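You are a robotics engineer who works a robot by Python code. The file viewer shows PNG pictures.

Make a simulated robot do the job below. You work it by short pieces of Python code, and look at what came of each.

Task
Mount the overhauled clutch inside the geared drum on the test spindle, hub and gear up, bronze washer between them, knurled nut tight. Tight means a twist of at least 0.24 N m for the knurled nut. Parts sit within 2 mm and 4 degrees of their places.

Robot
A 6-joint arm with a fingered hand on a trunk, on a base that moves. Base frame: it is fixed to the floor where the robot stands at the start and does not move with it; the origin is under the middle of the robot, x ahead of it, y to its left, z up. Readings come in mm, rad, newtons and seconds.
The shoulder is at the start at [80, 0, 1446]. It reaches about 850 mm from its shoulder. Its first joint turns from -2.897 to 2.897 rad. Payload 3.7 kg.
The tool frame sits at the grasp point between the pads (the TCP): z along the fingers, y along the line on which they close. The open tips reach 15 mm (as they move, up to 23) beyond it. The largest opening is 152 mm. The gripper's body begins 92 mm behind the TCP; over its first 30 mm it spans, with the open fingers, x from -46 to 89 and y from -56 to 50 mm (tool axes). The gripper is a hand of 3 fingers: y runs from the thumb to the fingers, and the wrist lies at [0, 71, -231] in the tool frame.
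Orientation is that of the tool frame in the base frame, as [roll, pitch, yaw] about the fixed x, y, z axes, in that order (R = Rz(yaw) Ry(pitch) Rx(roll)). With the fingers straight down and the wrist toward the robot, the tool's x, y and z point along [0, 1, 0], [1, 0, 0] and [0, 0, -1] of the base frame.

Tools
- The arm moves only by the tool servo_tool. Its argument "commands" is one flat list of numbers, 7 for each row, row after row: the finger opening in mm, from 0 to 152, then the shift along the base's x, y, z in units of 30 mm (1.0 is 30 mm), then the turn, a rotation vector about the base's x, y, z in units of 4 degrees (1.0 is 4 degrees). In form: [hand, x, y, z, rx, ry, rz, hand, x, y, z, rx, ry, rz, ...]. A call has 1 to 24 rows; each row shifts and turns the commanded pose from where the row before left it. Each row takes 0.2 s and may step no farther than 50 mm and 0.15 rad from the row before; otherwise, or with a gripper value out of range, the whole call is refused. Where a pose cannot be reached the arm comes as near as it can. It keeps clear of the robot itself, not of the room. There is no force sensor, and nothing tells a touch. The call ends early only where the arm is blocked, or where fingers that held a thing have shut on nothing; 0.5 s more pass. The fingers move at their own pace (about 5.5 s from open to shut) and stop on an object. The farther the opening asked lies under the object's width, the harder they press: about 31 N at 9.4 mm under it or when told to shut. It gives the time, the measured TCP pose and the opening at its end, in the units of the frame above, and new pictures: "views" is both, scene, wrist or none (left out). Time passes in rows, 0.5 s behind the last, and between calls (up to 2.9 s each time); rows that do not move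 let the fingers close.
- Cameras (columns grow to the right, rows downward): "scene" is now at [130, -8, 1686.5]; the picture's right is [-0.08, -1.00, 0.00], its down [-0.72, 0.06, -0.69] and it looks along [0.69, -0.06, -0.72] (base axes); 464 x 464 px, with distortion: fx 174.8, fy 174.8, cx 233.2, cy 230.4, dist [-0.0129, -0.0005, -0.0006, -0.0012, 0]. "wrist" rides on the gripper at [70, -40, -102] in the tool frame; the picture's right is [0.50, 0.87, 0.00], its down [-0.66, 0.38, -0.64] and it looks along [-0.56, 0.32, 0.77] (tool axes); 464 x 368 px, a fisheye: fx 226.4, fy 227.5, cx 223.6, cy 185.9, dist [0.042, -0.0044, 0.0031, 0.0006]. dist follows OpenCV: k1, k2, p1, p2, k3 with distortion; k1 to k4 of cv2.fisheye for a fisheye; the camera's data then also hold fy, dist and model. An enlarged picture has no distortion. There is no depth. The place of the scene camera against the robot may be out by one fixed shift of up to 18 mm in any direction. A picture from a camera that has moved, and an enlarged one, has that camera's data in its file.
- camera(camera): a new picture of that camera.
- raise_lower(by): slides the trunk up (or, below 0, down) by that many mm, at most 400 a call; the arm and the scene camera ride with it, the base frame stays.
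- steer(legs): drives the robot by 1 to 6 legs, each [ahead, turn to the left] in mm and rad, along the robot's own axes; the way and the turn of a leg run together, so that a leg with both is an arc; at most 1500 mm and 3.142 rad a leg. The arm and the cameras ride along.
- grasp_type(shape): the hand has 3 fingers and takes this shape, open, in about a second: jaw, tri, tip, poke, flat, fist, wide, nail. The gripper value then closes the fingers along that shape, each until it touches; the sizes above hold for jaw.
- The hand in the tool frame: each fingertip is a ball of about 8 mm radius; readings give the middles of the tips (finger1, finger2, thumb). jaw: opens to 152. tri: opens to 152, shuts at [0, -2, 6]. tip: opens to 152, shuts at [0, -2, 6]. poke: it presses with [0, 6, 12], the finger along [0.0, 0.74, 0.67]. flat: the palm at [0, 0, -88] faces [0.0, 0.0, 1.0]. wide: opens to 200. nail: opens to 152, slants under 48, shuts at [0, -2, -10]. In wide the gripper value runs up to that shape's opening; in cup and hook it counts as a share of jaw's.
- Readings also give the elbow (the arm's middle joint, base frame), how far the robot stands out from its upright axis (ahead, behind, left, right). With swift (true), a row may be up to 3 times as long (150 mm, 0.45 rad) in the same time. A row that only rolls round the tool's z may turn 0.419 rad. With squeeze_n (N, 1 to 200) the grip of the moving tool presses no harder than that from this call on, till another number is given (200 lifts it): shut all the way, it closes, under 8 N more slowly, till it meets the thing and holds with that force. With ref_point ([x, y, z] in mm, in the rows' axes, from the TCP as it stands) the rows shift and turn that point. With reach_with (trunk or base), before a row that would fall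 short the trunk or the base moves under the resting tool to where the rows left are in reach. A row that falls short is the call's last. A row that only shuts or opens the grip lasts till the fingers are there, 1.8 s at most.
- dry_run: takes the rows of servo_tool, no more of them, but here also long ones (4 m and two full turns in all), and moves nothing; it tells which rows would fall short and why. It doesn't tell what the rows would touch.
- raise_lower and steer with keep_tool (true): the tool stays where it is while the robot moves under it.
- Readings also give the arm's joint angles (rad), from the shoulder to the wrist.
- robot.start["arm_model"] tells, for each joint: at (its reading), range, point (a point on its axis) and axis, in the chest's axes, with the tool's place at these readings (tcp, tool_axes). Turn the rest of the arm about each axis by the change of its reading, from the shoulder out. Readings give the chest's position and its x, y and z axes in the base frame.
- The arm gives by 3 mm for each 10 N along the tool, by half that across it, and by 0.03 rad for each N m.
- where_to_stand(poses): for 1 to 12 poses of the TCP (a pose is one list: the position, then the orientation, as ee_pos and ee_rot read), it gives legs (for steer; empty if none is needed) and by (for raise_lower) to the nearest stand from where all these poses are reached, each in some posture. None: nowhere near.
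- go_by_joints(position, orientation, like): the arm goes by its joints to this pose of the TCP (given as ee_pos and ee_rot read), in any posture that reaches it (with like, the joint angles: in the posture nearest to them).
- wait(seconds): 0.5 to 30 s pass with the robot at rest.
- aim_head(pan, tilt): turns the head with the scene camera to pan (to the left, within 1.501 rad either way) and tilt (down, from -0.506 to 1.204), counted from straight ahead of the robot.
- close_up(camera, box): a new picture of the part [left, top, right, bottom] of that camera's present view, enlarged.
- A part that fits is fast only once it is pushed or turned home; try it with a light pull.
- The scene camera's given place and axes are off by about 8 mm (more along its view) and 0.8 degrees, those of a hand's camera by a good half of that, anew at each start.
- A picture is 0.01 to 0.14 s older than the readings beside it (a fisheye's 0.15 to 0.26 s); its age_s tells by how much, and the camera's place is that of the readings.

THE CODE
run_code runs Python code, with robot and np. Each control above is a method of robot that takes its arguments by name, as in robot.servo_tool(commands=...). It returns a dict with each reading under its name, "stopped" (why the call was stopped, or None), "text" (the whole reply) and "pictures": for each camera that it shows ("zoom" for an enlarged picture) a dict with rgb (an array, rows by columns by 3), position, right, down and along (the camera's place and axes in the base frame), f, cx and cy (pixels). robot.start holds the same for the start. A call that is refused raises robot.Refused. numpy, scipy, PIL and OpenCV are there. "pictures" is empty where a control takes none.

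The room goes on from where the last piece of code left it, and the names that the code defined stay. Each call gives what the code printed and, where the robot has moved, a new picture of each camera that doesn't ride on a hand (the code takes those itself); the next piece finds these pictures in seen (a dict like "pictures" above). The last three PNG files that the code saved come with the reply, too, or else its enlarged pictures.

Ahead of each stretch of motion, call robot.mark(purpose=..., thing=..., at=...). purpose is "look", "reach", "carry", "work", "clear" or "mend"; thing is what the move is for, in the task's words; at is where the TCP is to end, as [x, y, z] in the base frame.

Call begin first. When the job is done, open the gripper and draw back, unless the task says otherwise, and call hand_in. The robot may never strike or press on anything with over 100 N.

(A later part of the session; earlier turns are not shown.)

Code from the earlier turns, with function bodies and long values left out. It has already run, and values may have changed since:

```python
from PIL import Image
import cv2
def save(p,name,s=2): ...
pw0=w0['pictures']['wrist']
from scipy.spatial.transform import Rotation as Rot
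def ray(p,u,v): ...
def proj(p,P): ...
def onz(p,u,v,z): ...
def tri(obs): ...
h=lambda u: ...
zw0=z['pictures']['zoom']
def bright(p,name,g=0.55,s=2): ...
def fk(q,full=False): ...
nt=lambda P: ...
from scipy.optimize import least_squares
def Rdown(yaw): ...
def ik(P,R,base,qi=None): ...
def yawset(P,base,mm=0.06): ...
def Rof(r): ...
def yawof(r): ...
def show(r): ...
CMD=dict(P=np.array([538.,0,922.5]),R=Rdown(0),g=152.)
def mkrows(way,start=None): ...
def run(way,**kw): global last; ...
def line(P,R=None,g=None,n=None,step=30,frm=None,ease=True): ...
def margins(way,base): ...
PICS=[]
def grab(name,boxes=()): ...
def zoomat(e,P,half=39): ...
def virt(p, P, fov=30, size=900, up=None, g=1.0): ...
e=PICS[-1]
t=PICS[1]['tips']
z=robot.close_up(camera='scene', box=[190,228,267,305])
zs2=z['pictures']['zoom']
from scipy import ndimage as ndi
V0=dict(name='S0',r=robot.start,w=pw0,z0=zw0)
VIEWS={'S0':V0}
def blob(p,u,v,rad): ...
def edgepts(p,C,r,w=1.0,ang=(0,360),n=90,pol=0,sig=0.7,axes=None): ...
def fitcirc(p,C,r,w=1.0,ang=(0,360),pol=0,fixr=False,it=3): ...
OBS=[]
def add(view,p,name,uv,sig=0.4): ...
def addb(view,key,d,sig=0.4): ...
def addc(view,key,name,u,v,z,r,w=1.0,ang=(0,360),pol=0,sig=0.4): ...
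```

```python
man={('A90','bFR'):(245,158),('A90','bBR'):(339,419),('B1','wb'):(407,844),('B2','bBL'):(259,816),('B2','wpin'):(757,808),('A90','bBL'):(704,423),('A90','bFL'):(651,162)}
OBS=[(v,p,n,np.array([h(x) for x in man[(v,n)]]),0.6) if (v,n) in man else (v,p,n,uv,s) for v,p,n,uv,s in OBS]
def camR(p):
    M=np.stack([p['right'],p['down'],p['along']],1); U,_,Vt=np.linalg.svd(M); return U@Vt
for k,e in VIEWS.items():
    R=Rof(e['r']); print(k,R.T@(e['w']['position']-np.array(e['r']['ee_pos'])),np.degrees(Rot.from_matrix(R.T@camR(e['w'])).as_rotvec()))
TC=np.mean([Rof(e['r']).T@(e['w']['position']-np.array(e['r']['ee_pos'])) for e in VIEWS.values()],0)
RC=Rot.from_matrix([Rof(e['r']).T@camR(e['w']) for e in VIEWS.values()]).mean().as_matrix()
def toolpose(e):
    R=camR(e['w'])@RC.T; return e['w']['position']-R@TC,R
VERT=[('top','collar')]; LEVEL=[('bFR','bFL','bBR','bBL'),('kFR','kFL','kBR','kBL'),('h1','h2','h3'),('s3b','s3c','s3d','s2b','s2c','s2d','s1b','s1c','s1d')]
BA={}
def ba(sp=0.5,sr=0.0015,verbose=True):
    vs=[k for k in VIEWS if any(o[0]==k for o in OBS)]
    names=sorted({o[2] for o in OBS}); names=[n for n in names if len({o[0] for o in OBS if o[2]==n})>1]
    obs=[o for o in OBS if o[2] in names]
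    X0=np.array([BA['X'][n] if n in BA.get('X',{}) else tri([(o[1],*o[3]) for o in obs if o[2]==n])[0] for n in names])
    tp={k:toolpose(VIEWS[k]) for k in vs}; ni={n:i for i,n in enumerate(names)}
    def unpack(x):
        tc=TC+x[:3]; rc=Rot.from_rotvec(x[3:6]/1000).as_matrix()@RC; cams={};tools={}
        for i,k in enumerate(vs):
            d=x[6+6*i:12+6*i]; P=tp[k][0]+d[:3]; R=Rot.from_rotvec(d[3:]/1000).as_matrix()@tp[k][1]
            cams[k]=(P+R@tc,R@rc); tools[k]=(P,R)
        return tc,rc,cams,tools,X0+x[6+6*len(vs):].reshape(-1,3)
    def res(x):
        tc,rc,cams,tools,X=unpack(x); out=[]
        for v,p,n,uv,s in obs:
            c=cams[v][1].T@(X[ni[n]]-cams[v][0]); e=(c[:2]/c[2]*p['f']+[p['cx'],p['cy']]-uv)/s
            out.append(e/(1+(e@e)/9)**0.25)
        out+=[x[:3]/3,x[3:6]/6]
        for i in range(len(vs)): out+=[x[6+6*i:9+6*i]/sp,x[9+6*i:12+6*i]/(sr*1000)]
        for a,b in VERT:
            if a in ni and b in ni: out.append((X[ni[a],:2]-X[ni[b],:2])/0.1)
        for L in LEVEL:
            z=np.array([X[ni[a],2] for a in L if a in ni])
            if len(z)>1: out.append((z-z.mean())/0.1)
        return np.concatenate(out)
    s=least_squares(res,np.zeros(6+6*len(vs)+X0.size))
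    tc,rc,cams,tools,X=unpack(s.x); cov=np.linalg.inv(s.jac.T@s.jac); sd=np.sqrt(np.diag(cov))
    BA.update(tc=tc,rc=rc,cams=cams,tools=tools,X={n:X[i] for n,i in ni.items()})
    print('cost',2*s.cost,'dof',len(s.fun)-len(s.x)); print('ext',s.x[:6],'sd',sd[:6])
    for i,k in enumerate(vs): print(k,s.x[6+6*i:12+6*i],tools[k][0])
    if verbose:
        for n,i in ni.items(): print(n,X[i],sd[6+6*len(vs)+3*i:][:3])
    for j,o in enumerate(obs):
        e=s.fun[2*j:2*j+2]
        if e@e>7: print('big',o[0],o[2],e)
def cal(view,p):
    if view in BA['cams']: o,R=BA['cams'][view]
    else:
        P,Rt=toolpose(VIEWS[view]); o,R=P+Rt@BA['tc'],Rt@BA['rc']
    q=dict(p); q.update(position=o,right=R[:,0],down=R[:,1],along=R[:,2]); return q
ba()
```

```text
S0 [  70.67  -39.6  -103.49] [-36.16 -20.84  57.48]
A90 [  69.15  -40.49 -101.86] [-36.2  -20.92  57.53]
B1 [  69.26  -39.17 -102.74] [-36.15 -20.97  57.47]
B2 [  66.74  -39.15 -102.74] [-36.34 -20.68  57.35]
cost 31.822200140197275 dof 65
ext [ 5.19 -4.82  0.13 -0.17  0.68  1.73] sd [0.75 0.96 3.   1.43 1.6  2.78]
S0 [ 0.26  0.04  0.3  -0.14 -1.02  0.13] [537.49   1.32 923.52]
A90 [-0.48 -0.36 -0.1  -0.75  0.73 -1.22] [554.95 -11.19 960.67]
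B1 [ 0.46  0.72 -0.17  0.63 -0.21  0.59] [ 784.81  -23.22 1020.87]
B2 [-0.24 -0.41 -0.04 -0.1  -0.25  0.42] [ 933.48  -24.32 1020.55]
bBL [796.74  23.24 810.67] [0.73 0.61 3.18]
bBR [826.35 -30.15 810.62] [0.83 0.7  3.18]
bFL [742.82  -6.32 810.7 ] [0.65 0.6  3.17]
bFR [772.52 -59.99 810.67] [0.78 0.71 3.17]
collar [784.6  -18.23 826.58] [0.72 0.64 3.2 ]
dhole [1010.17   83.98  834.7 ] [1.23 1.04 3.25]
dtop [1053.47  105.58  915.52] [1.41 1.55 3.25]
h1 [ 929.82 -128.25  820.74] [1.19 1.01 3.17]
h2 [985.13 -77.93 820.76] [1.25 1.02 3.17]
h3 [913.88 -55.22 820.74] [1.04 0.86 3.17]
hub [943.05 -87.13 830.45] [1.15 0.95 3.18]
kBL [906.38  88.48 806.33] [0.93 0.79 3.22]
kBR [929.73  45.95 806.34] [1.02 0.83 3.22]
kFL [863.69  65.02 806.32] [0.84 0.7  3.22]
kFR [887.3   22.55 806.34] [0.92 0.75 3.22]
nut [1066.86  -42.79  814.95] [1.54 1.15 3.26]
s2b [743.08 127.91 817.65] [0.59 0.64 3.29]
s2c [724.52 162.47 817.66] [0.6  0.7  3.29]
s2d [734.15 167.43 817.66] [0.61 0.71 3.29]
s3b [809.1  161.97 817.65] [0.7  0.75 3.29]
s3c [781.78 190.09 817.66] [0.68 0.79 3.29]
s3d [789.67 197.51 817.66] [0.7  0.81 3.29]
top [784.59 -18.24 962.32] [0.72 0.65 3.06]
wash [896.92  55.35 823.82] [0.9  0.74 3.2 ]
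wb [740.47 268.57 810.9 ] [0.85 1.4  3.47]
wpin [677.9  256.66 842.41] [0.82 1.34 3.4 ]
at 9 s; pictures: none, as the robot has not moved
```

```python
def intool(p,dz=0):
    q=dict(p); R=BA['rc']; q.update(position=BA['tc']+[0,0,dz],right=R[:,0],down=R[:,1],along=R[:,2]); return q
def ballrim(p,C,r=8):
    o=np.array(p['position']); a=np.array(C)-o; d=np.linalg.norm(a); a/=d
    u=np.cross(a,[0,0,1.]);u/=np.linalg.norm(u);v=np.cross(a,u); t=np.linspace(0,2*np.pi,60)[:,None]
    return np.array(C)-a*r*r/d+r*np.sqrt(1-r*r/d/d)*(np.cos(t)*u+np.sin(t)*v)
def circ(C,r):
    t=np.linspace(0,2*np.pi,90); return np.array(C)+r*np.stack([np.cos(t),np.sin(t),0*t],1)
def overlay(p,curves,s=2,g=0.7):
    im=cv2.resize(((np.asarray(p['rgb'])/255.)**g*255).astype('uint8'),None,fx=s,fy=s,interpolation=cv2.INTER_CUBIC)
    cols=[(255,0,0),(0,255,0),(255,255,0),(0,255,255),(255,0,255),(255,255,255)]
    for i,c in enumerate(curves):
        uv=(proj(p,c)+0.5)*s-0.5
        cv2.polylines(im,[np.round(np.clip(uv,-1e5,1e5)*16).astype('int32')],False,cols[i%6],1,cv2.LINE_AA,4)
    return im
tips=np.array([[73,42.1,6],[-73,42.1,6],[0,-84.3,6.]])
ims=[]
for p,C in zip(VIEWS['B1']['tips'],tips):
    q=intool(p); ims.append(overlay(q,[ballrim(q,C),ballrim(q,C+[0,0,4])],s=1.3))
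Image.fromarray(np.hstack(ims)).save('a.png')
print(BA['tc'])
```

```text
[  74.14  -44.42 -102.58]
at 9 s; pictures: a.png
```

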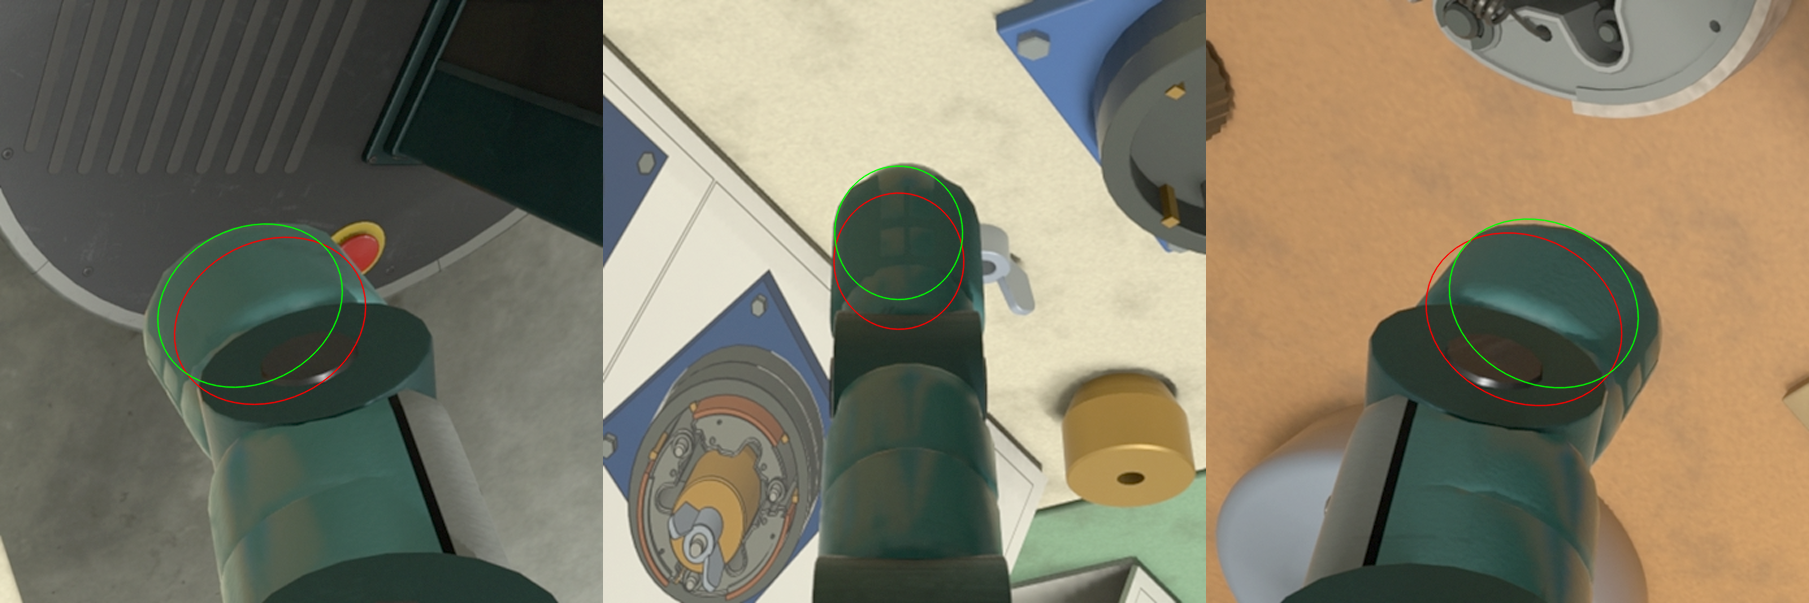

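```python
import inspect
PRI=dict(dz=-3.0,sdz=1.0)
HANDRES=[]   # extra residual functions of (tc,rc)
def ba(sp=0.5,sr=0.0015,verbose=True):
    vs=[k for k in VIEWS if any(o[0]==k for o in OBS)]
    names=sorted({o[2] for o in OBS}); names=[n for n in names if len({o[0] for o in OBS if o[2]==n})>1]
    obs=[o for o in OBS if o[2] in names]
    X0=np.array([BA['X'][n] if n in BA.get('X',{}) else tri([(cal(o[0],o[1]),*o[3]) for o in obs if o[2]==n])[0] for n in names])
    tp={k:toolpose(VIEWS[k]) for k in vs}; ni={n:i for i,n in enumerate(names)}
    def unpack(x):
        tc=TC+x[:3]; rc=Rot.from_rotvec(x[3:6]/1000).as_matrix()@RC; cams={};tools={}
        for i,k in enumerate(vs):
            d=x[6+6*i:12+6*i]; P=tp[k][0]+d[:3]; R=Rot.from_rotvec(d[3:]/1000).as_matrix()@tp[k][1]
            cams[k]=(P+R@tc,R@rc); tools[k]=(P,R)
        return tc,rc,cams,tools,X0+x[6+6*len(vs):].reshape(-1,3)
    def res(x):
        tc,rc,cams,tools,X=unpack(x); out=[]
        for v,p,n,uv,s in obs:
            c=cams[v][1].T@(X[ni[n]]-cams[v][0]); e=(c[:2]/c[2]*p['f']+[p['cx'],p['cy']]-uv)/s
            out.append(e/(1+(e@e)/9)**0.25)
        out+=[x[:2]/4,[(x[2]-PRI['dz'])/PRI['sdz']],x[3:6]/6]
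        for fn in HANDRES: out.append(fn(tc,rc))
        for i in range(len(vs)): out+=[x[6+6*i:9+6*i]/sp,x[9+6*i:12+6*i]/(sr*1000)]
        for a,b in VERT:
            if a in ni and b in ni: out.append((X[ni[a],:2]-X[ni[b],:2])/0.1)
        for L in LEVEL:
            z=np.array([X[ni[a],2] for a in L if a in ni])
            if len(z)>1: out.append((z-z.mean())/0.1)
        return np.concatenate(out)
    s=least_squares(res,np.zeros(6+6*len(vs)+X0.size))
    tc,rc,cams,tools,X=unpack(s.x); cov=np.linalg.inv(s.jac.T@s.jac); sd=np.sqrt(np.diag(cov))
    BA.update(tc=tc,rc=rc,cams=cams,tools=tools,X={n:X[i] for n,i in ni.items()})
    print('cost',2*s.cost,'dof',len(s.fun)-len(s.x)); print('ext',s.x[:6],'sd',sd[:6],'tc',tc)
    for i,k in enumerate(vs): print(k,s.x[6+6*i:12+6*i],tools[k][0])
    for n,i in ni.items():
        if verbose is True or (verbose and n in verbose): print(n,X[i],sd[6+6*len(vs)+3*i:][:3])
    for j,o in enumerate(obs):
        e=s.fun[2*j:2*j+2]
        if e@e>7: print('big',o[0],o[2],e)
# finger2's joint barrel is centred on the hand's mirror plane
pt2=VIEWS['B1']['tips'][1]
def mir(tc,rc):
    out=[]
    for (u,v,rr) in [((641+758)/2-464,280,84),((629+775)/2-464,445,72)]:
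        d=rc@np.array([(u-pt2['cx'])/pt2['f'],(v-pt2['cy'])/pt2['f'],1]); a=np.array([-.866,.5,0]); 
        P=tc+d*(rr-tc@a)/(d@a); out.append(P@np.array([.5,.866,0])/0.3)
    return np.array(out)
print(mir(BA['tc'],BA['rc'])*0.3)
HANDRES.append(mir)
ba(verbose=('top','collar','hub','h1','wash','nut','dtop','kFR'))
p=cal('B2',VIEWS['B2']['clutch']); hub=BA['X']['hub']; zl=BA['X']['h1'][2]+1
for u,v in [(437,50),(755,360),(197,210),(210,667),(407,810),(709,655),(640,150),(142,440),(590,785)]:
    P=onz(p,h(u),h(v),zl)-hub; print('ang %.1f r %.2f'%(np.degrees(np.arctan2(P[1],P[0])),np.hypot(*P[:2])))
p1=cal('B1',VIEWS['B1']['clutch'])
for a,b in [((437,50),(468,291)),((755,360),(769,524)),((197,210),(329,409)),((210,667),(446,743)),((407,810),(619,849))]:
    print(tri([(p,h(a[0]),h(a[1])),(p1,h(b[0]),h(b[1]))]))
pa=cal('A90',VIEWS['A90']['plate'])
def zat(p,u,v,xy):
    o,d=ray(p,u,v); s=((np.array(xy)[:2]-o[:2])@d[:2])/(d[:2]@d[:2]); return o+s*d
print('table',zat(pa,h(531),h(639),BA['X']['kFR']),zat(pa,h(786),h(640),BA['X']['kFL']))
```

```text
[1.13 0.99]
cost 30.946013833233653 dof 67
ext [ 5.2  -6.09 -2.99 -0.13  0.9   1.14] sd [0.76 0.48 1.   1.43 1.57 2.74] tc [  74.15  -45.69 -105.7 ]
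S0 [ 0.41 -0.06  0.37 -0.3  -0.94 -0.32] [537.64   1.22 923.58]
A90 [-0.57 -0.12 -0.19 -0.41  0.93 -0.78] [554.86 -10.95 960.59]
B1 [ 0.25  0.62 -0.16  0.45 -0.13  0.79] [ 784.6   -23.32 1020.88]
B2 [-0.09 -0.44 -0.02 -0.1  -0.6   0.56] [ 933.64  -24.35 1020.56]
collar [785.39 -18.81 828.77] [0.47 0.55 1.37]
dtop [1054.98  105.63  917.99] [1.03 1.56 1.56]
h1 [ 931.14 -129.06  822.91] [0.76 0.9  1.3 ]
hub [944.37 -87.8  832.67] [0.71 0.88 1.33]
kFR [888.37  22.2  808.4 ] [0.57 0.73 1.37]
nut [1068.6  -43.2  817. ] [1.   1.15 1.47]
top [785.39 -18.82 965.02] [0.46 0.55 1.15]
wash [897.99  55.1  825.94] [0.53 0.73 1.34]
ang -88.8 r 51.33
ang -161.7 r 51.49
ang -41.8 r 51.19
ang 31.2 r 51.50
ang 79.0 r 51.31
ang 151.1 r 51.58
ang -125.5 r 50.00
ang -6.7 r 51.38
ang 118.2 r 52.30
(array([ 945.43, -139.25,  823.49]), [0.1, 0.1])
(array([ 895.63, -103.68,  825.  ]), [0.3, 0.3])
(array([ 982.51, -121.9 ,  824.  ]), [0.0, 0.0])
(array([988.63, -60.95, 822.72]), [0.0, 0.0])
(array([954.13, -37.54, 824.62]), [0.1, 0.1])
table [888.5   21.53 802.04] [864.79  64.36 801.77]
at 9 s; pictures: none, as the robot has not moved
```

```python
P,R=BA['tools']['B2']; print(np.degrees(Rot.from_matrix(R@Rdown(150).T).as_rotvec()))
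for k in ('S0','A90','B1'): print(k,np.degrees(Rot.from_matrix(BA['tools'][k][1]@Rdown({'S0':0,'A90':90,'B1':150}[k]).T).as_rotvec()))
CMD.update(P=P.copy(),R=Rdown(150))
way=line([944.4,-87.8,878],Rdown(155),g=125,n=7)
print(margins(way,(379,-1,-0.003,1445.1)))
print(robot.dry_run(commands=mkrows(way+[(125,[944.4,-87.8,833],Rdown(155))]))['text'])
robot.mark(purpose='reach',thing='overhauled clutch',at=[944.4,-87.8,833.5])
r=run(way)
e=grab('C1'); VIEWS['C1']=e; save(e['w'],'a.png')
e['clutch']=zoomat(e,[944,-82,825],75); save(e['clutch'],'b.png')
e['hub']=zoomat(e,[944,-82,832],39)
print(toolpose(e)[0],r['fingertips'])
```

```text
[ 0.21 -0.03 -0.01]
S0 [-0.03 -0.06 -0.08]
A90 [0.05 0.02 0.07]
B1 [ 0.27 -0.16  0.19]
[0.33 0.32 0.31 0.29 0.27 0.26 0.25]
every row is in reach
fingertips at the last pose, as now bent (base frame): [[876.0, -137.0, 826.0], [937.0, -5.0, 827.0], [1021.0, -124.0, 827.0]]
t 11.0 stop None pos [944.6, -87.7, 876.5] yaw 154.78 tilt [-0.12  0.37] gap 122.9 q [0.133, 0.4, 0.0, 1.162, -0.241, -0.906, -2.752] chest [379.8, -1.1, 1445.7]
[945.13 -88.8  877.67] [[60.9, 35.8, 7.6], [-61.7, 34.6, 6.5], [0.1, -72.0, 5.9]]
at 11 s; pictures: scene, a.png, b.png
```

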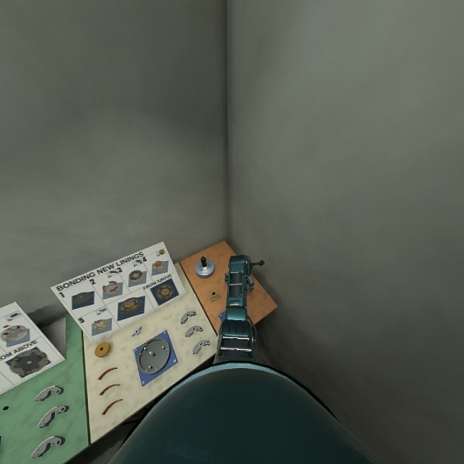

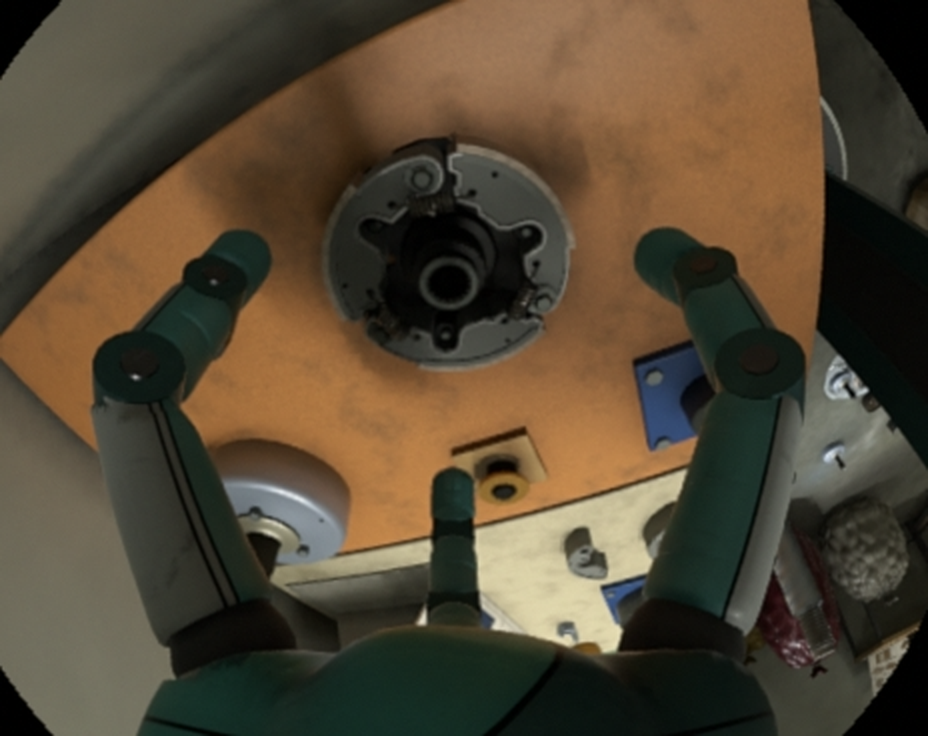

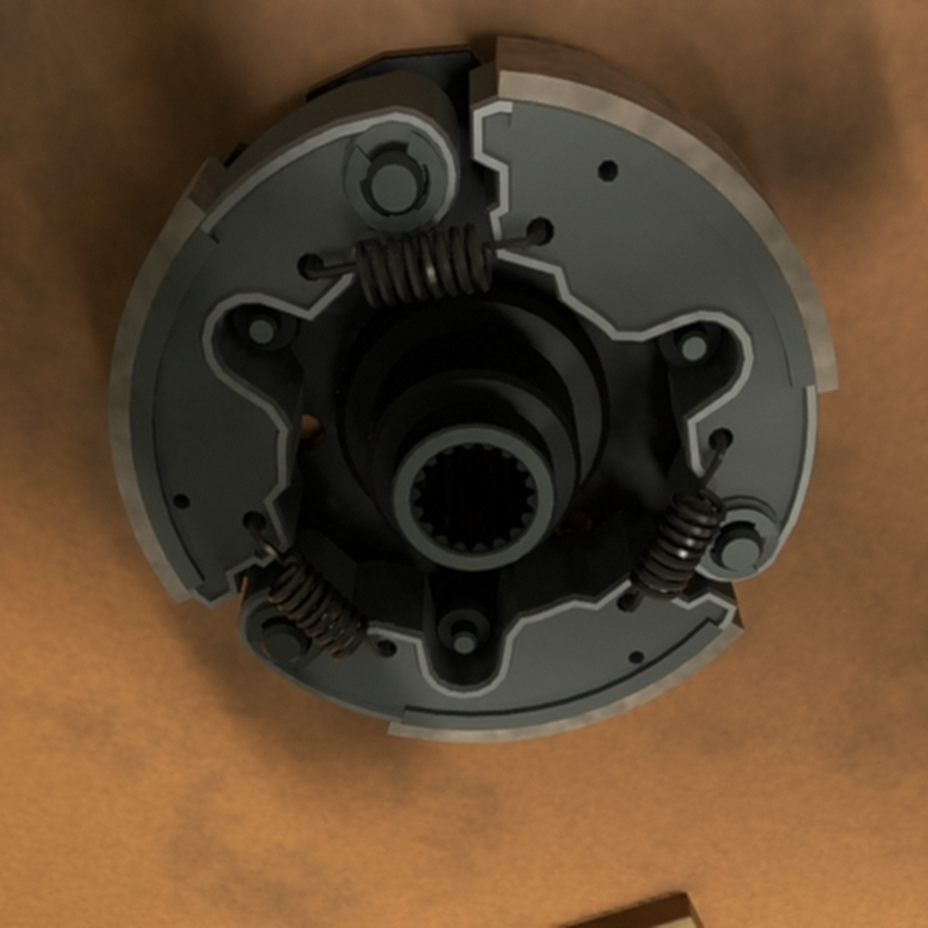

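```python
def zoomat(e,P,half=39):
    u,v=proj(cal(e['name'],e['w']),P)[0]
    u=min(max(u,half),464-half); v=min(max(v,half),368-half)
    return robot.close_up(camera='wrist',box=[int(u-half),int(v-half),int(u+half),int(v+half)])['pictures']['zoom']
X=BA['X']; e=VIEWS['C1']
e['washer']=zoomat(e,X['wash']-[0,0,10],36); e['plate']=zoomat(e,(X['bBR']+X['bBL'])/2,36); e['top']=zoomat(e,X['top']-[0,0,8],16); e['drum']=zoomat(e,X['dhole'],36)
save({'rgb':np.vstack([np.hstack([e['washer']['rgb'],e['plate']['rgb']]),np.hstack([e['top']['rgb'],e['drum']['rgb']])])},'a.png',s=1)
z=robot.close_up(camera='scene', box=[190,250,267,327]); zs3=z['pictures']['zoom']; bright(zs3,'c.png',g=0.7)
```

```text
at 11 s; pictures: a.png, c.png
```

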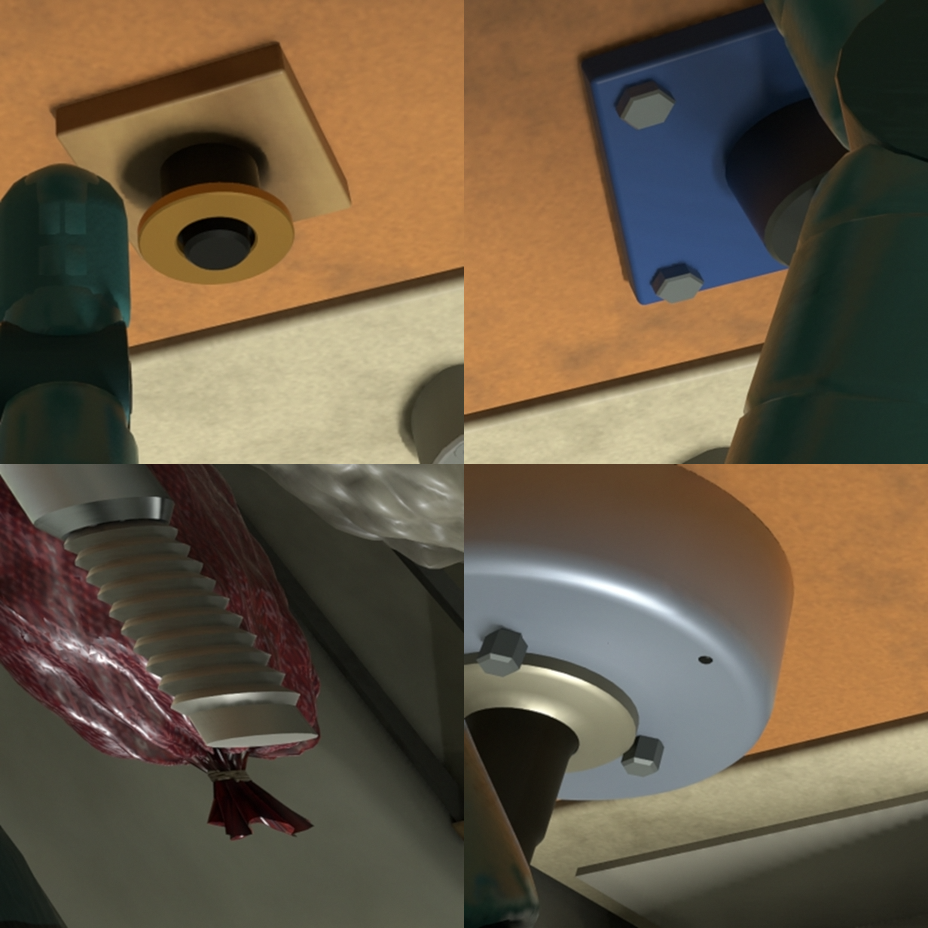

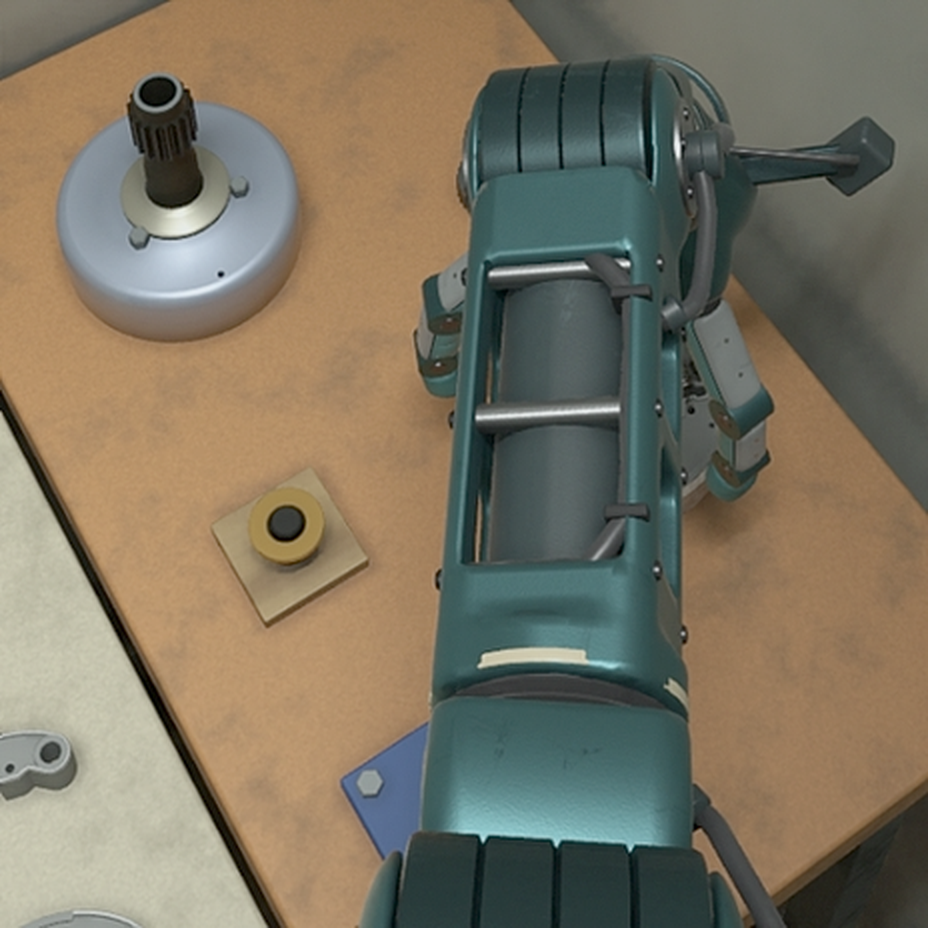

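```python
def addc(view,key,name,C0,r,w=1.0,ang=(0,360),pol=0,sig=0.4,uv=None):
    p=VIEWS[view][key]; q=cal(view,p)
    if uv is not None: C0=onz(q,uv[0],uv[1],C0[2])
    C,rr,res,n=fitcirc(q,C0,r,w,ang,pol)
    uv=proj(q,C)[0]; print(view,name,C,'r %.2f res %.3f n %d'%(rr,res,n),uv)
    add(view,p,name,uv,sig)
e=VIEWS['C1']
addb('C1','clutch',dict(h1=(608,170,9),h2=(181,500,7),h3=(636,657,6)))
addc('C1','hub','hub',X['hub'],11,1.5,pol=-1)
addc('C1','washer','wash',X['wash'],8.2,1.0,pol=1,uv=(217,242))
for n,uv in dict(kFR=(283,70),kBR=(57,134),kFL=(351,203)).items(): add('C1',e['washer'],n,uv,1.2)
add('C1',e['plate'],'bBR',(646-464,109),0.7); add('C1',e['plate'],'bBL',(679-464,288),0.7)
add('C1',e['top'],'top',(263,739.5-464),1.5); add('C1',e['drum'],'dhole',(705.5-464,659.5-464),0.7)
ba(verbose=('top','collar','hub','h1','h2','h3','wash','nut','dtop','kFR'))
X=BA['X']; p=cal('C1',e['clutch'])
for u,v in [(497,70),(838,390),(189,196),(178,603),(388,734),(745,629)]:
    P=onz(p,h(u),h(v),X['h1'][2]+1)-X['hub']; print('ang %.1f r %.2f'%(np.degrees(np.arctan2(P[1],P[0])),np.hypot(*P[:2])))
p2=cal('B2',VIEWS['B2']['clutch'])
for a,b in [((437,50),(497,70)),((755,360),(838,390)),((197,210),(189,196)),((210,667),(178,603)),((407,810),(388,734))]:
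    print(tri([(p2,h(a[0]),h(a[1])),(p,h(b[0]),h(b[1]))]))
L1=tri([(p2,h(437),h(50)),(p,h(497),h(70))])[0]; print('lining bottom',zat(p,h(497),h(37),L1))
p=cal('C1',e['top'])
for n,(a,b) in dict(top=((207,742),(319,737)),thr_top=((170,706),(301,699)),thr_bot=((62,541),(177,531)),cham_top=((51,535),(173,513)),cham_bot=((33,523),(173,502))).items():
    A=zat(p,a[0],a[1]-464,X['top']);B=zat(p,b[0],b[1]-464,X['top']);print(n,(A+B)/2,np.linalg.norm((A-B)[:2]))
print([round(zat(p,u,v-464,X['top'])[2],2) for u,v in [(177,531),(190,547),(203,564),(216,581),(229,598),(243,617),(257,636),(271,656),(286,677),(301,699)]])
```

```text
C1 hub [944.26 -87.82 832.67] r 10.87 res 0.467 n 77 [259.12 247.31]
C1 wash [901.85  47.72 825.94] r 8.04 res 0.137 n 87 [215.78 240.5 ]
cost 166.5180845521635 dof 91
ext [ 5.85 -6.09 -2.93  1.81  3.16  4.29] sd [0.71 0.41 1.   1.15 1.22 2.29] tc [  74.81  -45.69 -105.64]
S0 [ 0.03 -0.33  0.2  -0.62 -0.41 -0.75] [537.26   0.95 923.41]
A90 [-1.05 -0.17 -0.49  0.21  1.04 -0.94] [554.38 -11.   960.28]
B1 [ 0.8   0.48 -0.7  -0.88 -0.56  0.7 ] [ 785.15  -23.46 1020.34]
B2 [ 1.12 -1.2  -0.37 -0.78 -2.87 -0.1 ] [ 934.85  -25.11 1020.21]
C1 [-0.91  1.21  1.36  1.37  3.04  0.29] [944.22 -87.58 879.03]
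collar [786.06 -19.9  825.49] [0.38 0.48 1.25]
dtop [1057.72  104.52  915.88] [0.89 1.39 1.51]
h1 [ 932.55 -131.58  820.21] [0.57 0.74 1.17]
h2 [988.58 -80.86 820.21] [0.56 0.8  1.17]
h3 [916.58 -57.7  820.22] [0.47 0.67 1.16]
hub [943.62 -89.91 837.71] [0.51 0.74 1.17]
kFR [889.97  21.03 804.84] [0.42 0.61 1.2 ]
nut [1071.47  -45.49  814.09] [0.78 0.94 1.36]
top [786.02 -19.92 963.89] [0.38 0.48 1.08]
wash [899.83  54.15 822.62] [0.4  0.61 1.17]
big B1 hub [-4.44  2.48]
big B2 hub [6.74 2.49]
ang -85.9 r 52.14
ang -161.2 r 49.78
ang -40.6 r 53.68
ang 29.8 r 53.56
ang 76.0 r 52.40
ang 150.3 r 49.80
(array([ 947.08, -141.77,  820.22]), [0.2, 0.2])
(array([ 896.69, -106.14,  821.69]), [0.0, 0.0])
(array([ 984.48, -124.58,  820.45]), [0.1, 0.1])
(array([990.3 , -63.27, 821.14]), [0.2, 0.2])
(array([956.15, -39.4 , 821.56]), [0.2, 0.2])
lining bottom [ 946.93 -141.81  802.2 ]
top [786.14 -19.95 963.89] 9.81187808258938
thr_top [786.28 -19.86 960.66] 11.783477540639241
thr_bot [786.18 -19.96 944.45] 11.599374069112905
cham_top [786.16 -20.04 943.19] 13.150187161990127
cham_bot [786.29 -19.98 941.92] 14.912924655952805
[np.float64(944.86), np.float64(946.54), np.float64(948.28), np.float64(949.99), np.float64(951.66), np.float64(953.49), np.float64(955.28), np.float64(957.11), np.float64(959.0), np.float64(960.92)]
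at 11 s; pictures: none, as the robot has not moved
```

```python
OBS=[o for o in OBS if o[2]!='hub']
ba(verbose=('top','collar','h1','h2','h3','wash','nut','dtop','kFR'))
X=BA['X']; cc=(X['h1']+X['h2']+X['h3'])/3; print(cc)
p=cal('C1',VIEWS['C1']['clutch']); H=zat(p,h(473),h(503),cc); print(H)
ims=[]
for v,k in (('B1','clutch'),('B2','clutch'),('C1','hub')):
    q=cal(v,VIEWS[v][k]); C,rr,res,n=fitcirc(q,[cc[0],cc[1],H[2]],11,0.8,pol=-1); print(v,C,rr,res,n)
    im=overlay(q,[circ(C,rr),circ([cc[0],cc[1],H[2]],7.7)],s=2,g=0.5); u,w=(proj(q,C)[0]*2).astype(int); hw=200 if v=='C1' else 110
    ims.append(cv2.resize(im[w-hw:w+hw,u-hw:u+hw],(500,500)))
Image.fromarray(np.hstack(ims)).save('a.png')
```

```text
cost 87.08765663282782 dof 88
ext [ 5.85 -6.08 -2.93  1.87  3.29  4.35] sd [0.71 0.41 1.   1.15 1.22 2.29] tc [  74.8   -45.68 -105.64]
S0 [ 0.03 -0.34  0.19 -0.62 -0.39 -0.78] [537.25   0.94 923.4 ]
A90 [-1.07 -0.17 -0.49  0.28  0.96 -0.99] [554.36 -11.   960.29]
B1 [ 0.79  0.46 -0.74 -0.61 -0.5   0.57] [ 785.14  -23.48 1020.29]
B2 [ 1.22 -1.21 -0.38 -0.7  -2.52  0.08] [ 934.94  -25.12 1020.2 ]
C1 [-0.97  1.25  1.42  0.94  2.61  0.29] [944.16 -87.54 879.09]
collar [786.05 -19.92 825.45] [0.38 0.48 1.25]
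dtop [1057.75  104.48  915.83] [0.89 1.39 1.51]
h1 [ 932.52 -131.59  820.23] [0.57 0.74 1.17]
h2 [988.56 -80.88 820.24] [0.56 0.8  1.17]
h3 [916.57 -57.73 820.25] [0.47 0.67 1.16]
kFR [889.96  21.   804.81] [0.42 0.61 1.2 ]
nut [1071.52  -45.51  813.95] [0.78 0.94 1.36]
top [786.01 -19.94 963.83] [0.38 0.48 1.08]
wash [899.82  54.11 822.6 ] [0.4  0.61 1.17]
[945.88 -90.07 820.24]
[945.97 -90.06 831.25]
B1 [945.34 -90.12 831.25] 11.294781209021473 0.07904060449211503 90
B2 [945.93 -90.09 831.25] 11.034018005694934 0.025070145202880312 90
C1 [945.87 -90.2  831.25] 11.04089852637829 0.028888509374005444 90
at 11 s; pictures: a.png
```

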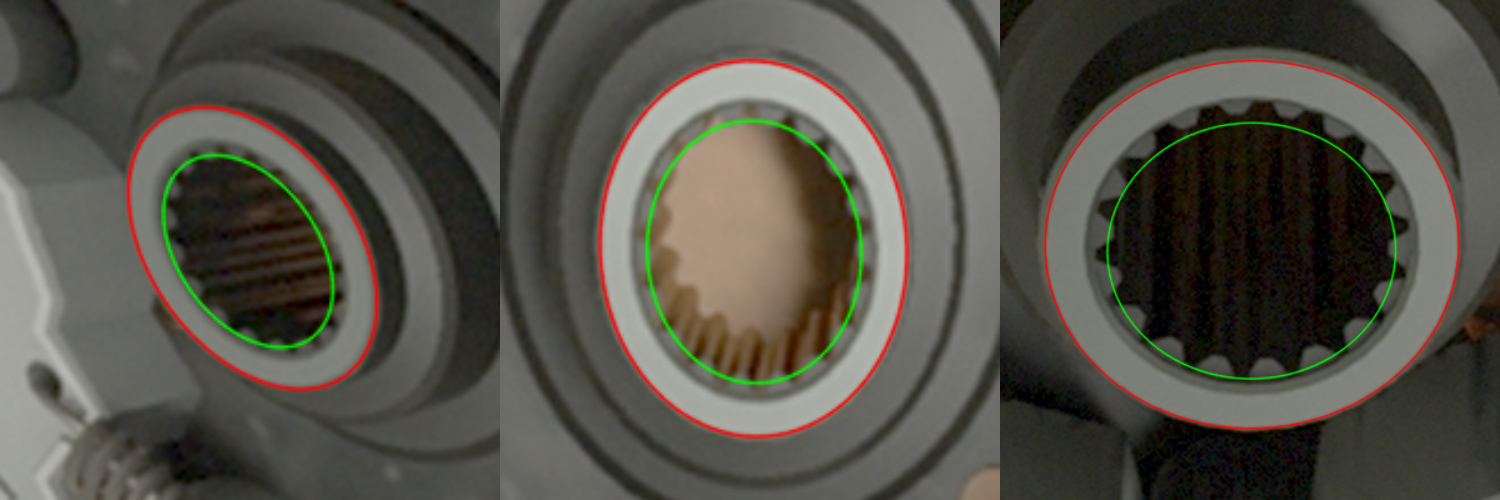

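```python
e=VIEWS['C1']; z=zoomat(e,[945.9,-90.1,831.25],39)
print(z['position'],e['hub']['position'],e['w']['position'],z['along'],z['age_s'],e['top']['position'])
print(fitcirc(cal('C1',z),[945.9,-90.1,831.25],11,0.8,pol=-1))
addc('C1','hub','hub',[945.9,-90.1,831.25],11,0.8,pol=-1); addc('B2','clutch','hub',[945.9,-90.1,831.25],11,0.8,pol=-1)
def ba(sp=0.6,sr=0.002,verbose=True,sf=0.004,sc=0.003):
    vs=[k for k in VIEWS if any(o[0]==k for o in OBS)]
    names=sorted({o[2] for o in OBS}); names=[n for n in names if len({o[0] for o in OBS if o[2]==n})>1]
    obs=[o for o in OBS if o[2] in names]
    X0=np.array([BA['X'][n] if n in BA.get('X',{}) else tri([(cal(o[0],o[1]),*o[3]) for o in obs if o[2]==n])[0] for n in names])
    tp={k:toolpose(VIEWS[k]) for k in vs}; ni={n:i for i,n in enumerate(names)}
    ee={k:(np.array(VIEWS[k]['r']['ee_pos'])-tp[k][0],1000*Rot.from_matrix(Rof(VIEWS[k]['r'])@tp[k][1].T).as_rotvec()) for k in vs}
    def unpack(x):
        tc=TC+x[:3]; rc=Rot.from_rotvec(x[3:6]/1000).as_matrix()@RC; cams={};tools={}
        for i,k in enumerate(vs):
            d=x[6+6*i:12+6*i]; P=tp[k][0]+d[:3]; R=Rot.from_rotvec(d[3:]/1000).as_matrix()@tp[k][1]
            cams[k]=(P+R@tc,R@rc); tools[k]=(P,R)
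        return tc,rc,cams,tools,X0+x[6+6*len(vs):-1].reshape(-1,3)
    def res(x):
        tc,rc,cams,tools,X=unpack(x); out=[]
        for v,p,n,uv,s in obs:
            c=cams[v][1].T@(X[ni[n]]-cams[v][0]); e=(c[:2]/c[2]*p['f']*(1+x[-1]/1000)+[p['cx'],p['cy']]-uv)/s
            out.append(e/(1+(e@e)/9)**0.25)
        out+=[x[:2]/4,[(x[2]-PRI['dz'])/PRI['sdz']],x[3:6]/6,[x[-1]/(1000*sf)]]
        for fn in HANDRES: out.append(fn(tc,rc))
        for i,k in enumerate(vs): out+=[x[6+6*i:9+6*i]/sp,x[9+6*i:12+6*i]/(sr*1000),(x[6+6*i:9+6*i]-ee[k][0])/0.9,(x[9+6*i:12+6*i]-ee[k][1])/3]
        for a,b in VERT:
            if a in ni and b in ni: out.append((X[ni[a],:2]-X[ni[b],:2])/0.1)
        for L in LEVEL:
            z=np.array([X[ni[a],2] for a in L if a in ni])
            if len(z)>1: out.append((z-z.mean())/0.1)
        return np.concatenate(out)
    s=least_squares(res,np.zeros(7+6*len(vs)+X0.size))
    tc,rc,cams,tools,X=unpack(s.x); cov=np.linalg.inv(s.jac.T@s.jac); sd=np.sqrt(np.diag(cov))
    BA.update(tc=tc,rc=rc,cams=cams,tools=tools,X={n:X[i] for n,i in ni.items()},fs=1+s.x[-1]/1000)
    print('cost',2*s.cost,'img',np.sum(s.fun[:2*len(obs)]**2),'dof',len(s.fun)-len(s.x)); print('ext',s.x[:6],'sd',sd[:6],'tc',tc,'f',s.x[-1],sd[-1])
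    for i,k in enumerate(vs): print(k,s.x[6+6*i:12+6*i],tools[k][0],'ee',np.r_[ee[k]])
    for n,i in ni.items():
        if verbose is True or (verbose and n in verbose): print(n,X[i],sd[6+6*len(vs)+3*i:][:3])
    for j,o in enumerate(obs):
        e=s.fun[2*j:2*j+2]
        if e@e>5: print('big',o[0],o[2],e)
KEY=('top','collar','hub','h1','wash','nut','dtop','kFR')
ba(verbose=KEY)
ba(verbose=KEY,sf=1e-5,sp=1.0,sr=0.003)
```

```text
[ 951.6 -168.8  979.8] [ 951.6 -168.8  979.8] [ 951.6 -168.8  979.8] [-0.05  0.65 -0.76] 0.175 [ 951.6 -168.8  979.8]
(array([945.87, -90.22, 831.25]), np.float64(11.029047766022146), 0.02387191666733468, 90)
C1 hub [945.87 -90.21 831.25] r 11.04 res 0.029 n 90 [241.3  218.89]
B2 hub [945.93 -90.09 831.25] r 11.03 res 0.025 n 90 [225.3  244.44]
cost 92.15701016149204 img 26.373645571824127 dof 119
ext [ 6.24 -6.06 -2.93  1.59  2.44  5.62] sd [0.79 0.44 1.   1.21 1.3  2.33] tc [  75.19  -45.66 -105.65] f -1.9535761425973888 2.277213766252817
S0 [ 0.02 -0.83 -0.05 -0.85 -0.62 -0.65] [537.25   0.45 923.16] ee [ 0.07 -1.77 -0.71 -0.72 -0.53  0.36]
A90 [-0.97  0.06 -0.37 -0.    2.05 -1.1 ] [554.46 -10.77 960.41] ee [0.07 1.03 0.82 0.36 0.55 1.56]
B1 [ 0.8   0.49 -0.77 -0.61 -0.16  0.69] [ 785.15  -23.45 1020.26] ee [ 0.25  0.04 -0.04 -0.08  1.97  0.96]
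B2 [ 1.08 -1.46 -0.42 -0.25 -3.12 -0.21] [ 934.8   -25.37 1020.16] ee [-0.22 -2.19 -0.08 -0.53 -2.66 -2.88]
C1 [-1.05  1.18  1.25  1.07  2.99  0.27] [944.08 -87.62 878.92] ee [-0.53  1.1  -1.17 -0.81  1.42  0.51]
collar [785.96 -20.24 825.74] [0.39 0.49 1.32]
dtop [1058.03  103.99  916.18] [0.9  1.42 1.6 ]
h1 [ 932.31 -132.06  820.5 ] [0.57 0.76 1.23]
hub [945.72 -90.62 831.29] [0.52 0.75 1.24]
kFR [889.95  20.53 805.23] [0.42 0.61 1.34]
nut [1071.57  -46.19  814.16] [0.79 0.95 1.45]
top [785.93 -20.25 964.04] [0.38 0.5  1.14]
wash [899.85  53.62 823.04] [0.4  0.61 1.32]
cost 67.60553161939795 img 23.062667121359407 dof 119
ext [ 6.81 -6.12 -2.97  1.66  2.21  6.5 ] sd [0.86 0.48 1.   1.37 1.44 2.81] tc [  75.76  -45.73 -105.68] f -3.163791038209242e-05 0.009999942013163727
S0 [ 0.12 -1.21 -0.14 -1.06 -0.91 -0.47] [537.35   0.06 923.07] ee [ 0.07 -1.77 -0.71 -0.72 -0.53  0.36]
A90 [-1.13  0.13 -0.16 -0.28  1.83 -1.61] [554.3  -10.7  960.61] ee [0.07 1.03 0.82 0.36 0.55 1.56]
B1 [ 0.99  0.54 -0.88 -1.04  0.28  0.78] [ 785.34  -23.4  1020.16] ee [ 0.25  0.04 -0.04 -0.08  1.97  0.96]
B2 [ 0.99 -1.71 -0.64  0.2  -3.22 -0.17] [ 934.72  -25.61 1019.94] ee [-0.22 -2.19 -0.08 -0.53 -2.66 -2.88]
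C1 [-1.18  1.26  1.17  0.52  3.08  0.25] [943.95 -87.54 878.85] ee [-0.53  1.1  -1.17 -0.81  1.42  0.51]
collar [786.   -20.52 825.55] [0.46 0.58 1.32]
dtop [1057.86  103.39  915.85] [1.02 1.57 1.57]
h1 [ 932.07 -132.38  820.42] [0.69 0.9  1.24]
hub [945.5  -91.   831.26] [0.63 0.89 1.24]
kFR [889.89  20.22 804.93] [0.5  0.73 1.27]
nut [1071.24  -46.65  813.94] [0.92 1.14 1.44]
top [785.98 -20.55 963.8 ] [0.45 0.58 1.11]
wash [899.8   53.27 822.73] [0.48 0.74 1.25]
at 11 s; pictures: 057_zoom.png
```

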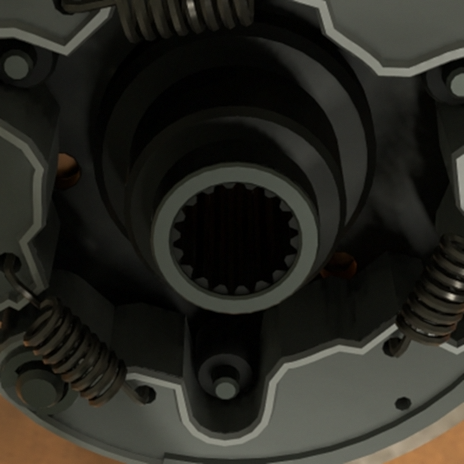

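```python
ba(verbose=False,sf=1e-5,sp=0.8,sr=0.0025); X=BA['X']
P,R=BA['tools']['C1']; print('rot err',np.degrees(Rot.from_matrix(R@Rdown(155).T).as_rotvec()))
CMD.update(P=P.copy(),R=R.copy())
G=np.array([X['hub'][0],X['hub'][1]+0.4,X['h1'][2]+0.8-4.5+6]); print(G)
robot.mark(purpose='reach',thing='overhauled clutch',at=list(G))
way=line(G,Rdown(155),g=118,n=4)
way+=[(91,G,Rdown(155))]*3
r=run(way); print(r['fingertips'])
e=grab('C2'); VIEWS['C2']=e; save(e['w'],'a.png')
e['clutch']=zoomat(e,[945,-90,822],100); save(e['clutch'],'b.png')
e['hub']=zoomat(e,X['hub'],39)
print(toolpose(e)[0])
```

```text
cost 76.31148636589842 img 24.332259322716375 dof 119
ext [ 6.69 -6.13 -2.96  1.66  2.39  6.28] sd [0.8  0.46 1.   1.3  1.36 2.61] tc [  75.64  -45.73 -105.67] f -3.384140052410844e-05 0.009999939552221384
S0 [ 0.09 -1.04 -0.09 -0.96 -0.79 -0.54] [537.31   0.23 923.12] ee [ 0.07 -1.77 -0.71 -0.72 -0.53  0.36]
A90 [-1.08  0.09 -0.23 -0.11  1.75 -1.39] [554.35 -10.74 960.55] ee [0.07 1.03 0.82 0.36 0.55 1.56]
B1 [ 0.94  0.54 -0.83 -0.95  0.11  0.73] [ 785.29  -23.4  1020.2 ] ee [ 0.25  0.04 -0.04 -0.08  1.97  0.96]
B2 [ 1.03 -1.62 -0.56  0.   -3.19 -0.17] [ 934.75  -25.53 1020.02] ee [-0.22 -2.19 -0.08 -0.53 -2.66 -2.88]
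C1 [-1.14  1.24  1.19  0.69  3.05  0.25] [943.99 -87.56 878.86] ee [-0.53  1.1  -1.17 -0.81  1.42  0.51]
rot err [ 0.46  0.21 -0.24]
[945.57 -90.49 822.64]
t 13.5 stop None pos [946.0, -91.4, 820.4] yaw 155.41 tilt [ 0.22 -0.29] gap 96.4 q [0.138, 0.463, 0.0, 0.833, -0.318, -0.637, -2.663] chest [379.6, -0.8, 1445.7]
[[48.0, 28.1, 5.9], [-49.1, 28.0, 6.3], [-0.2, -57.1, 5.9]]
[947.29 -92.01 820.34]
at 14 s; pictures: scene, a.png, b.png
```

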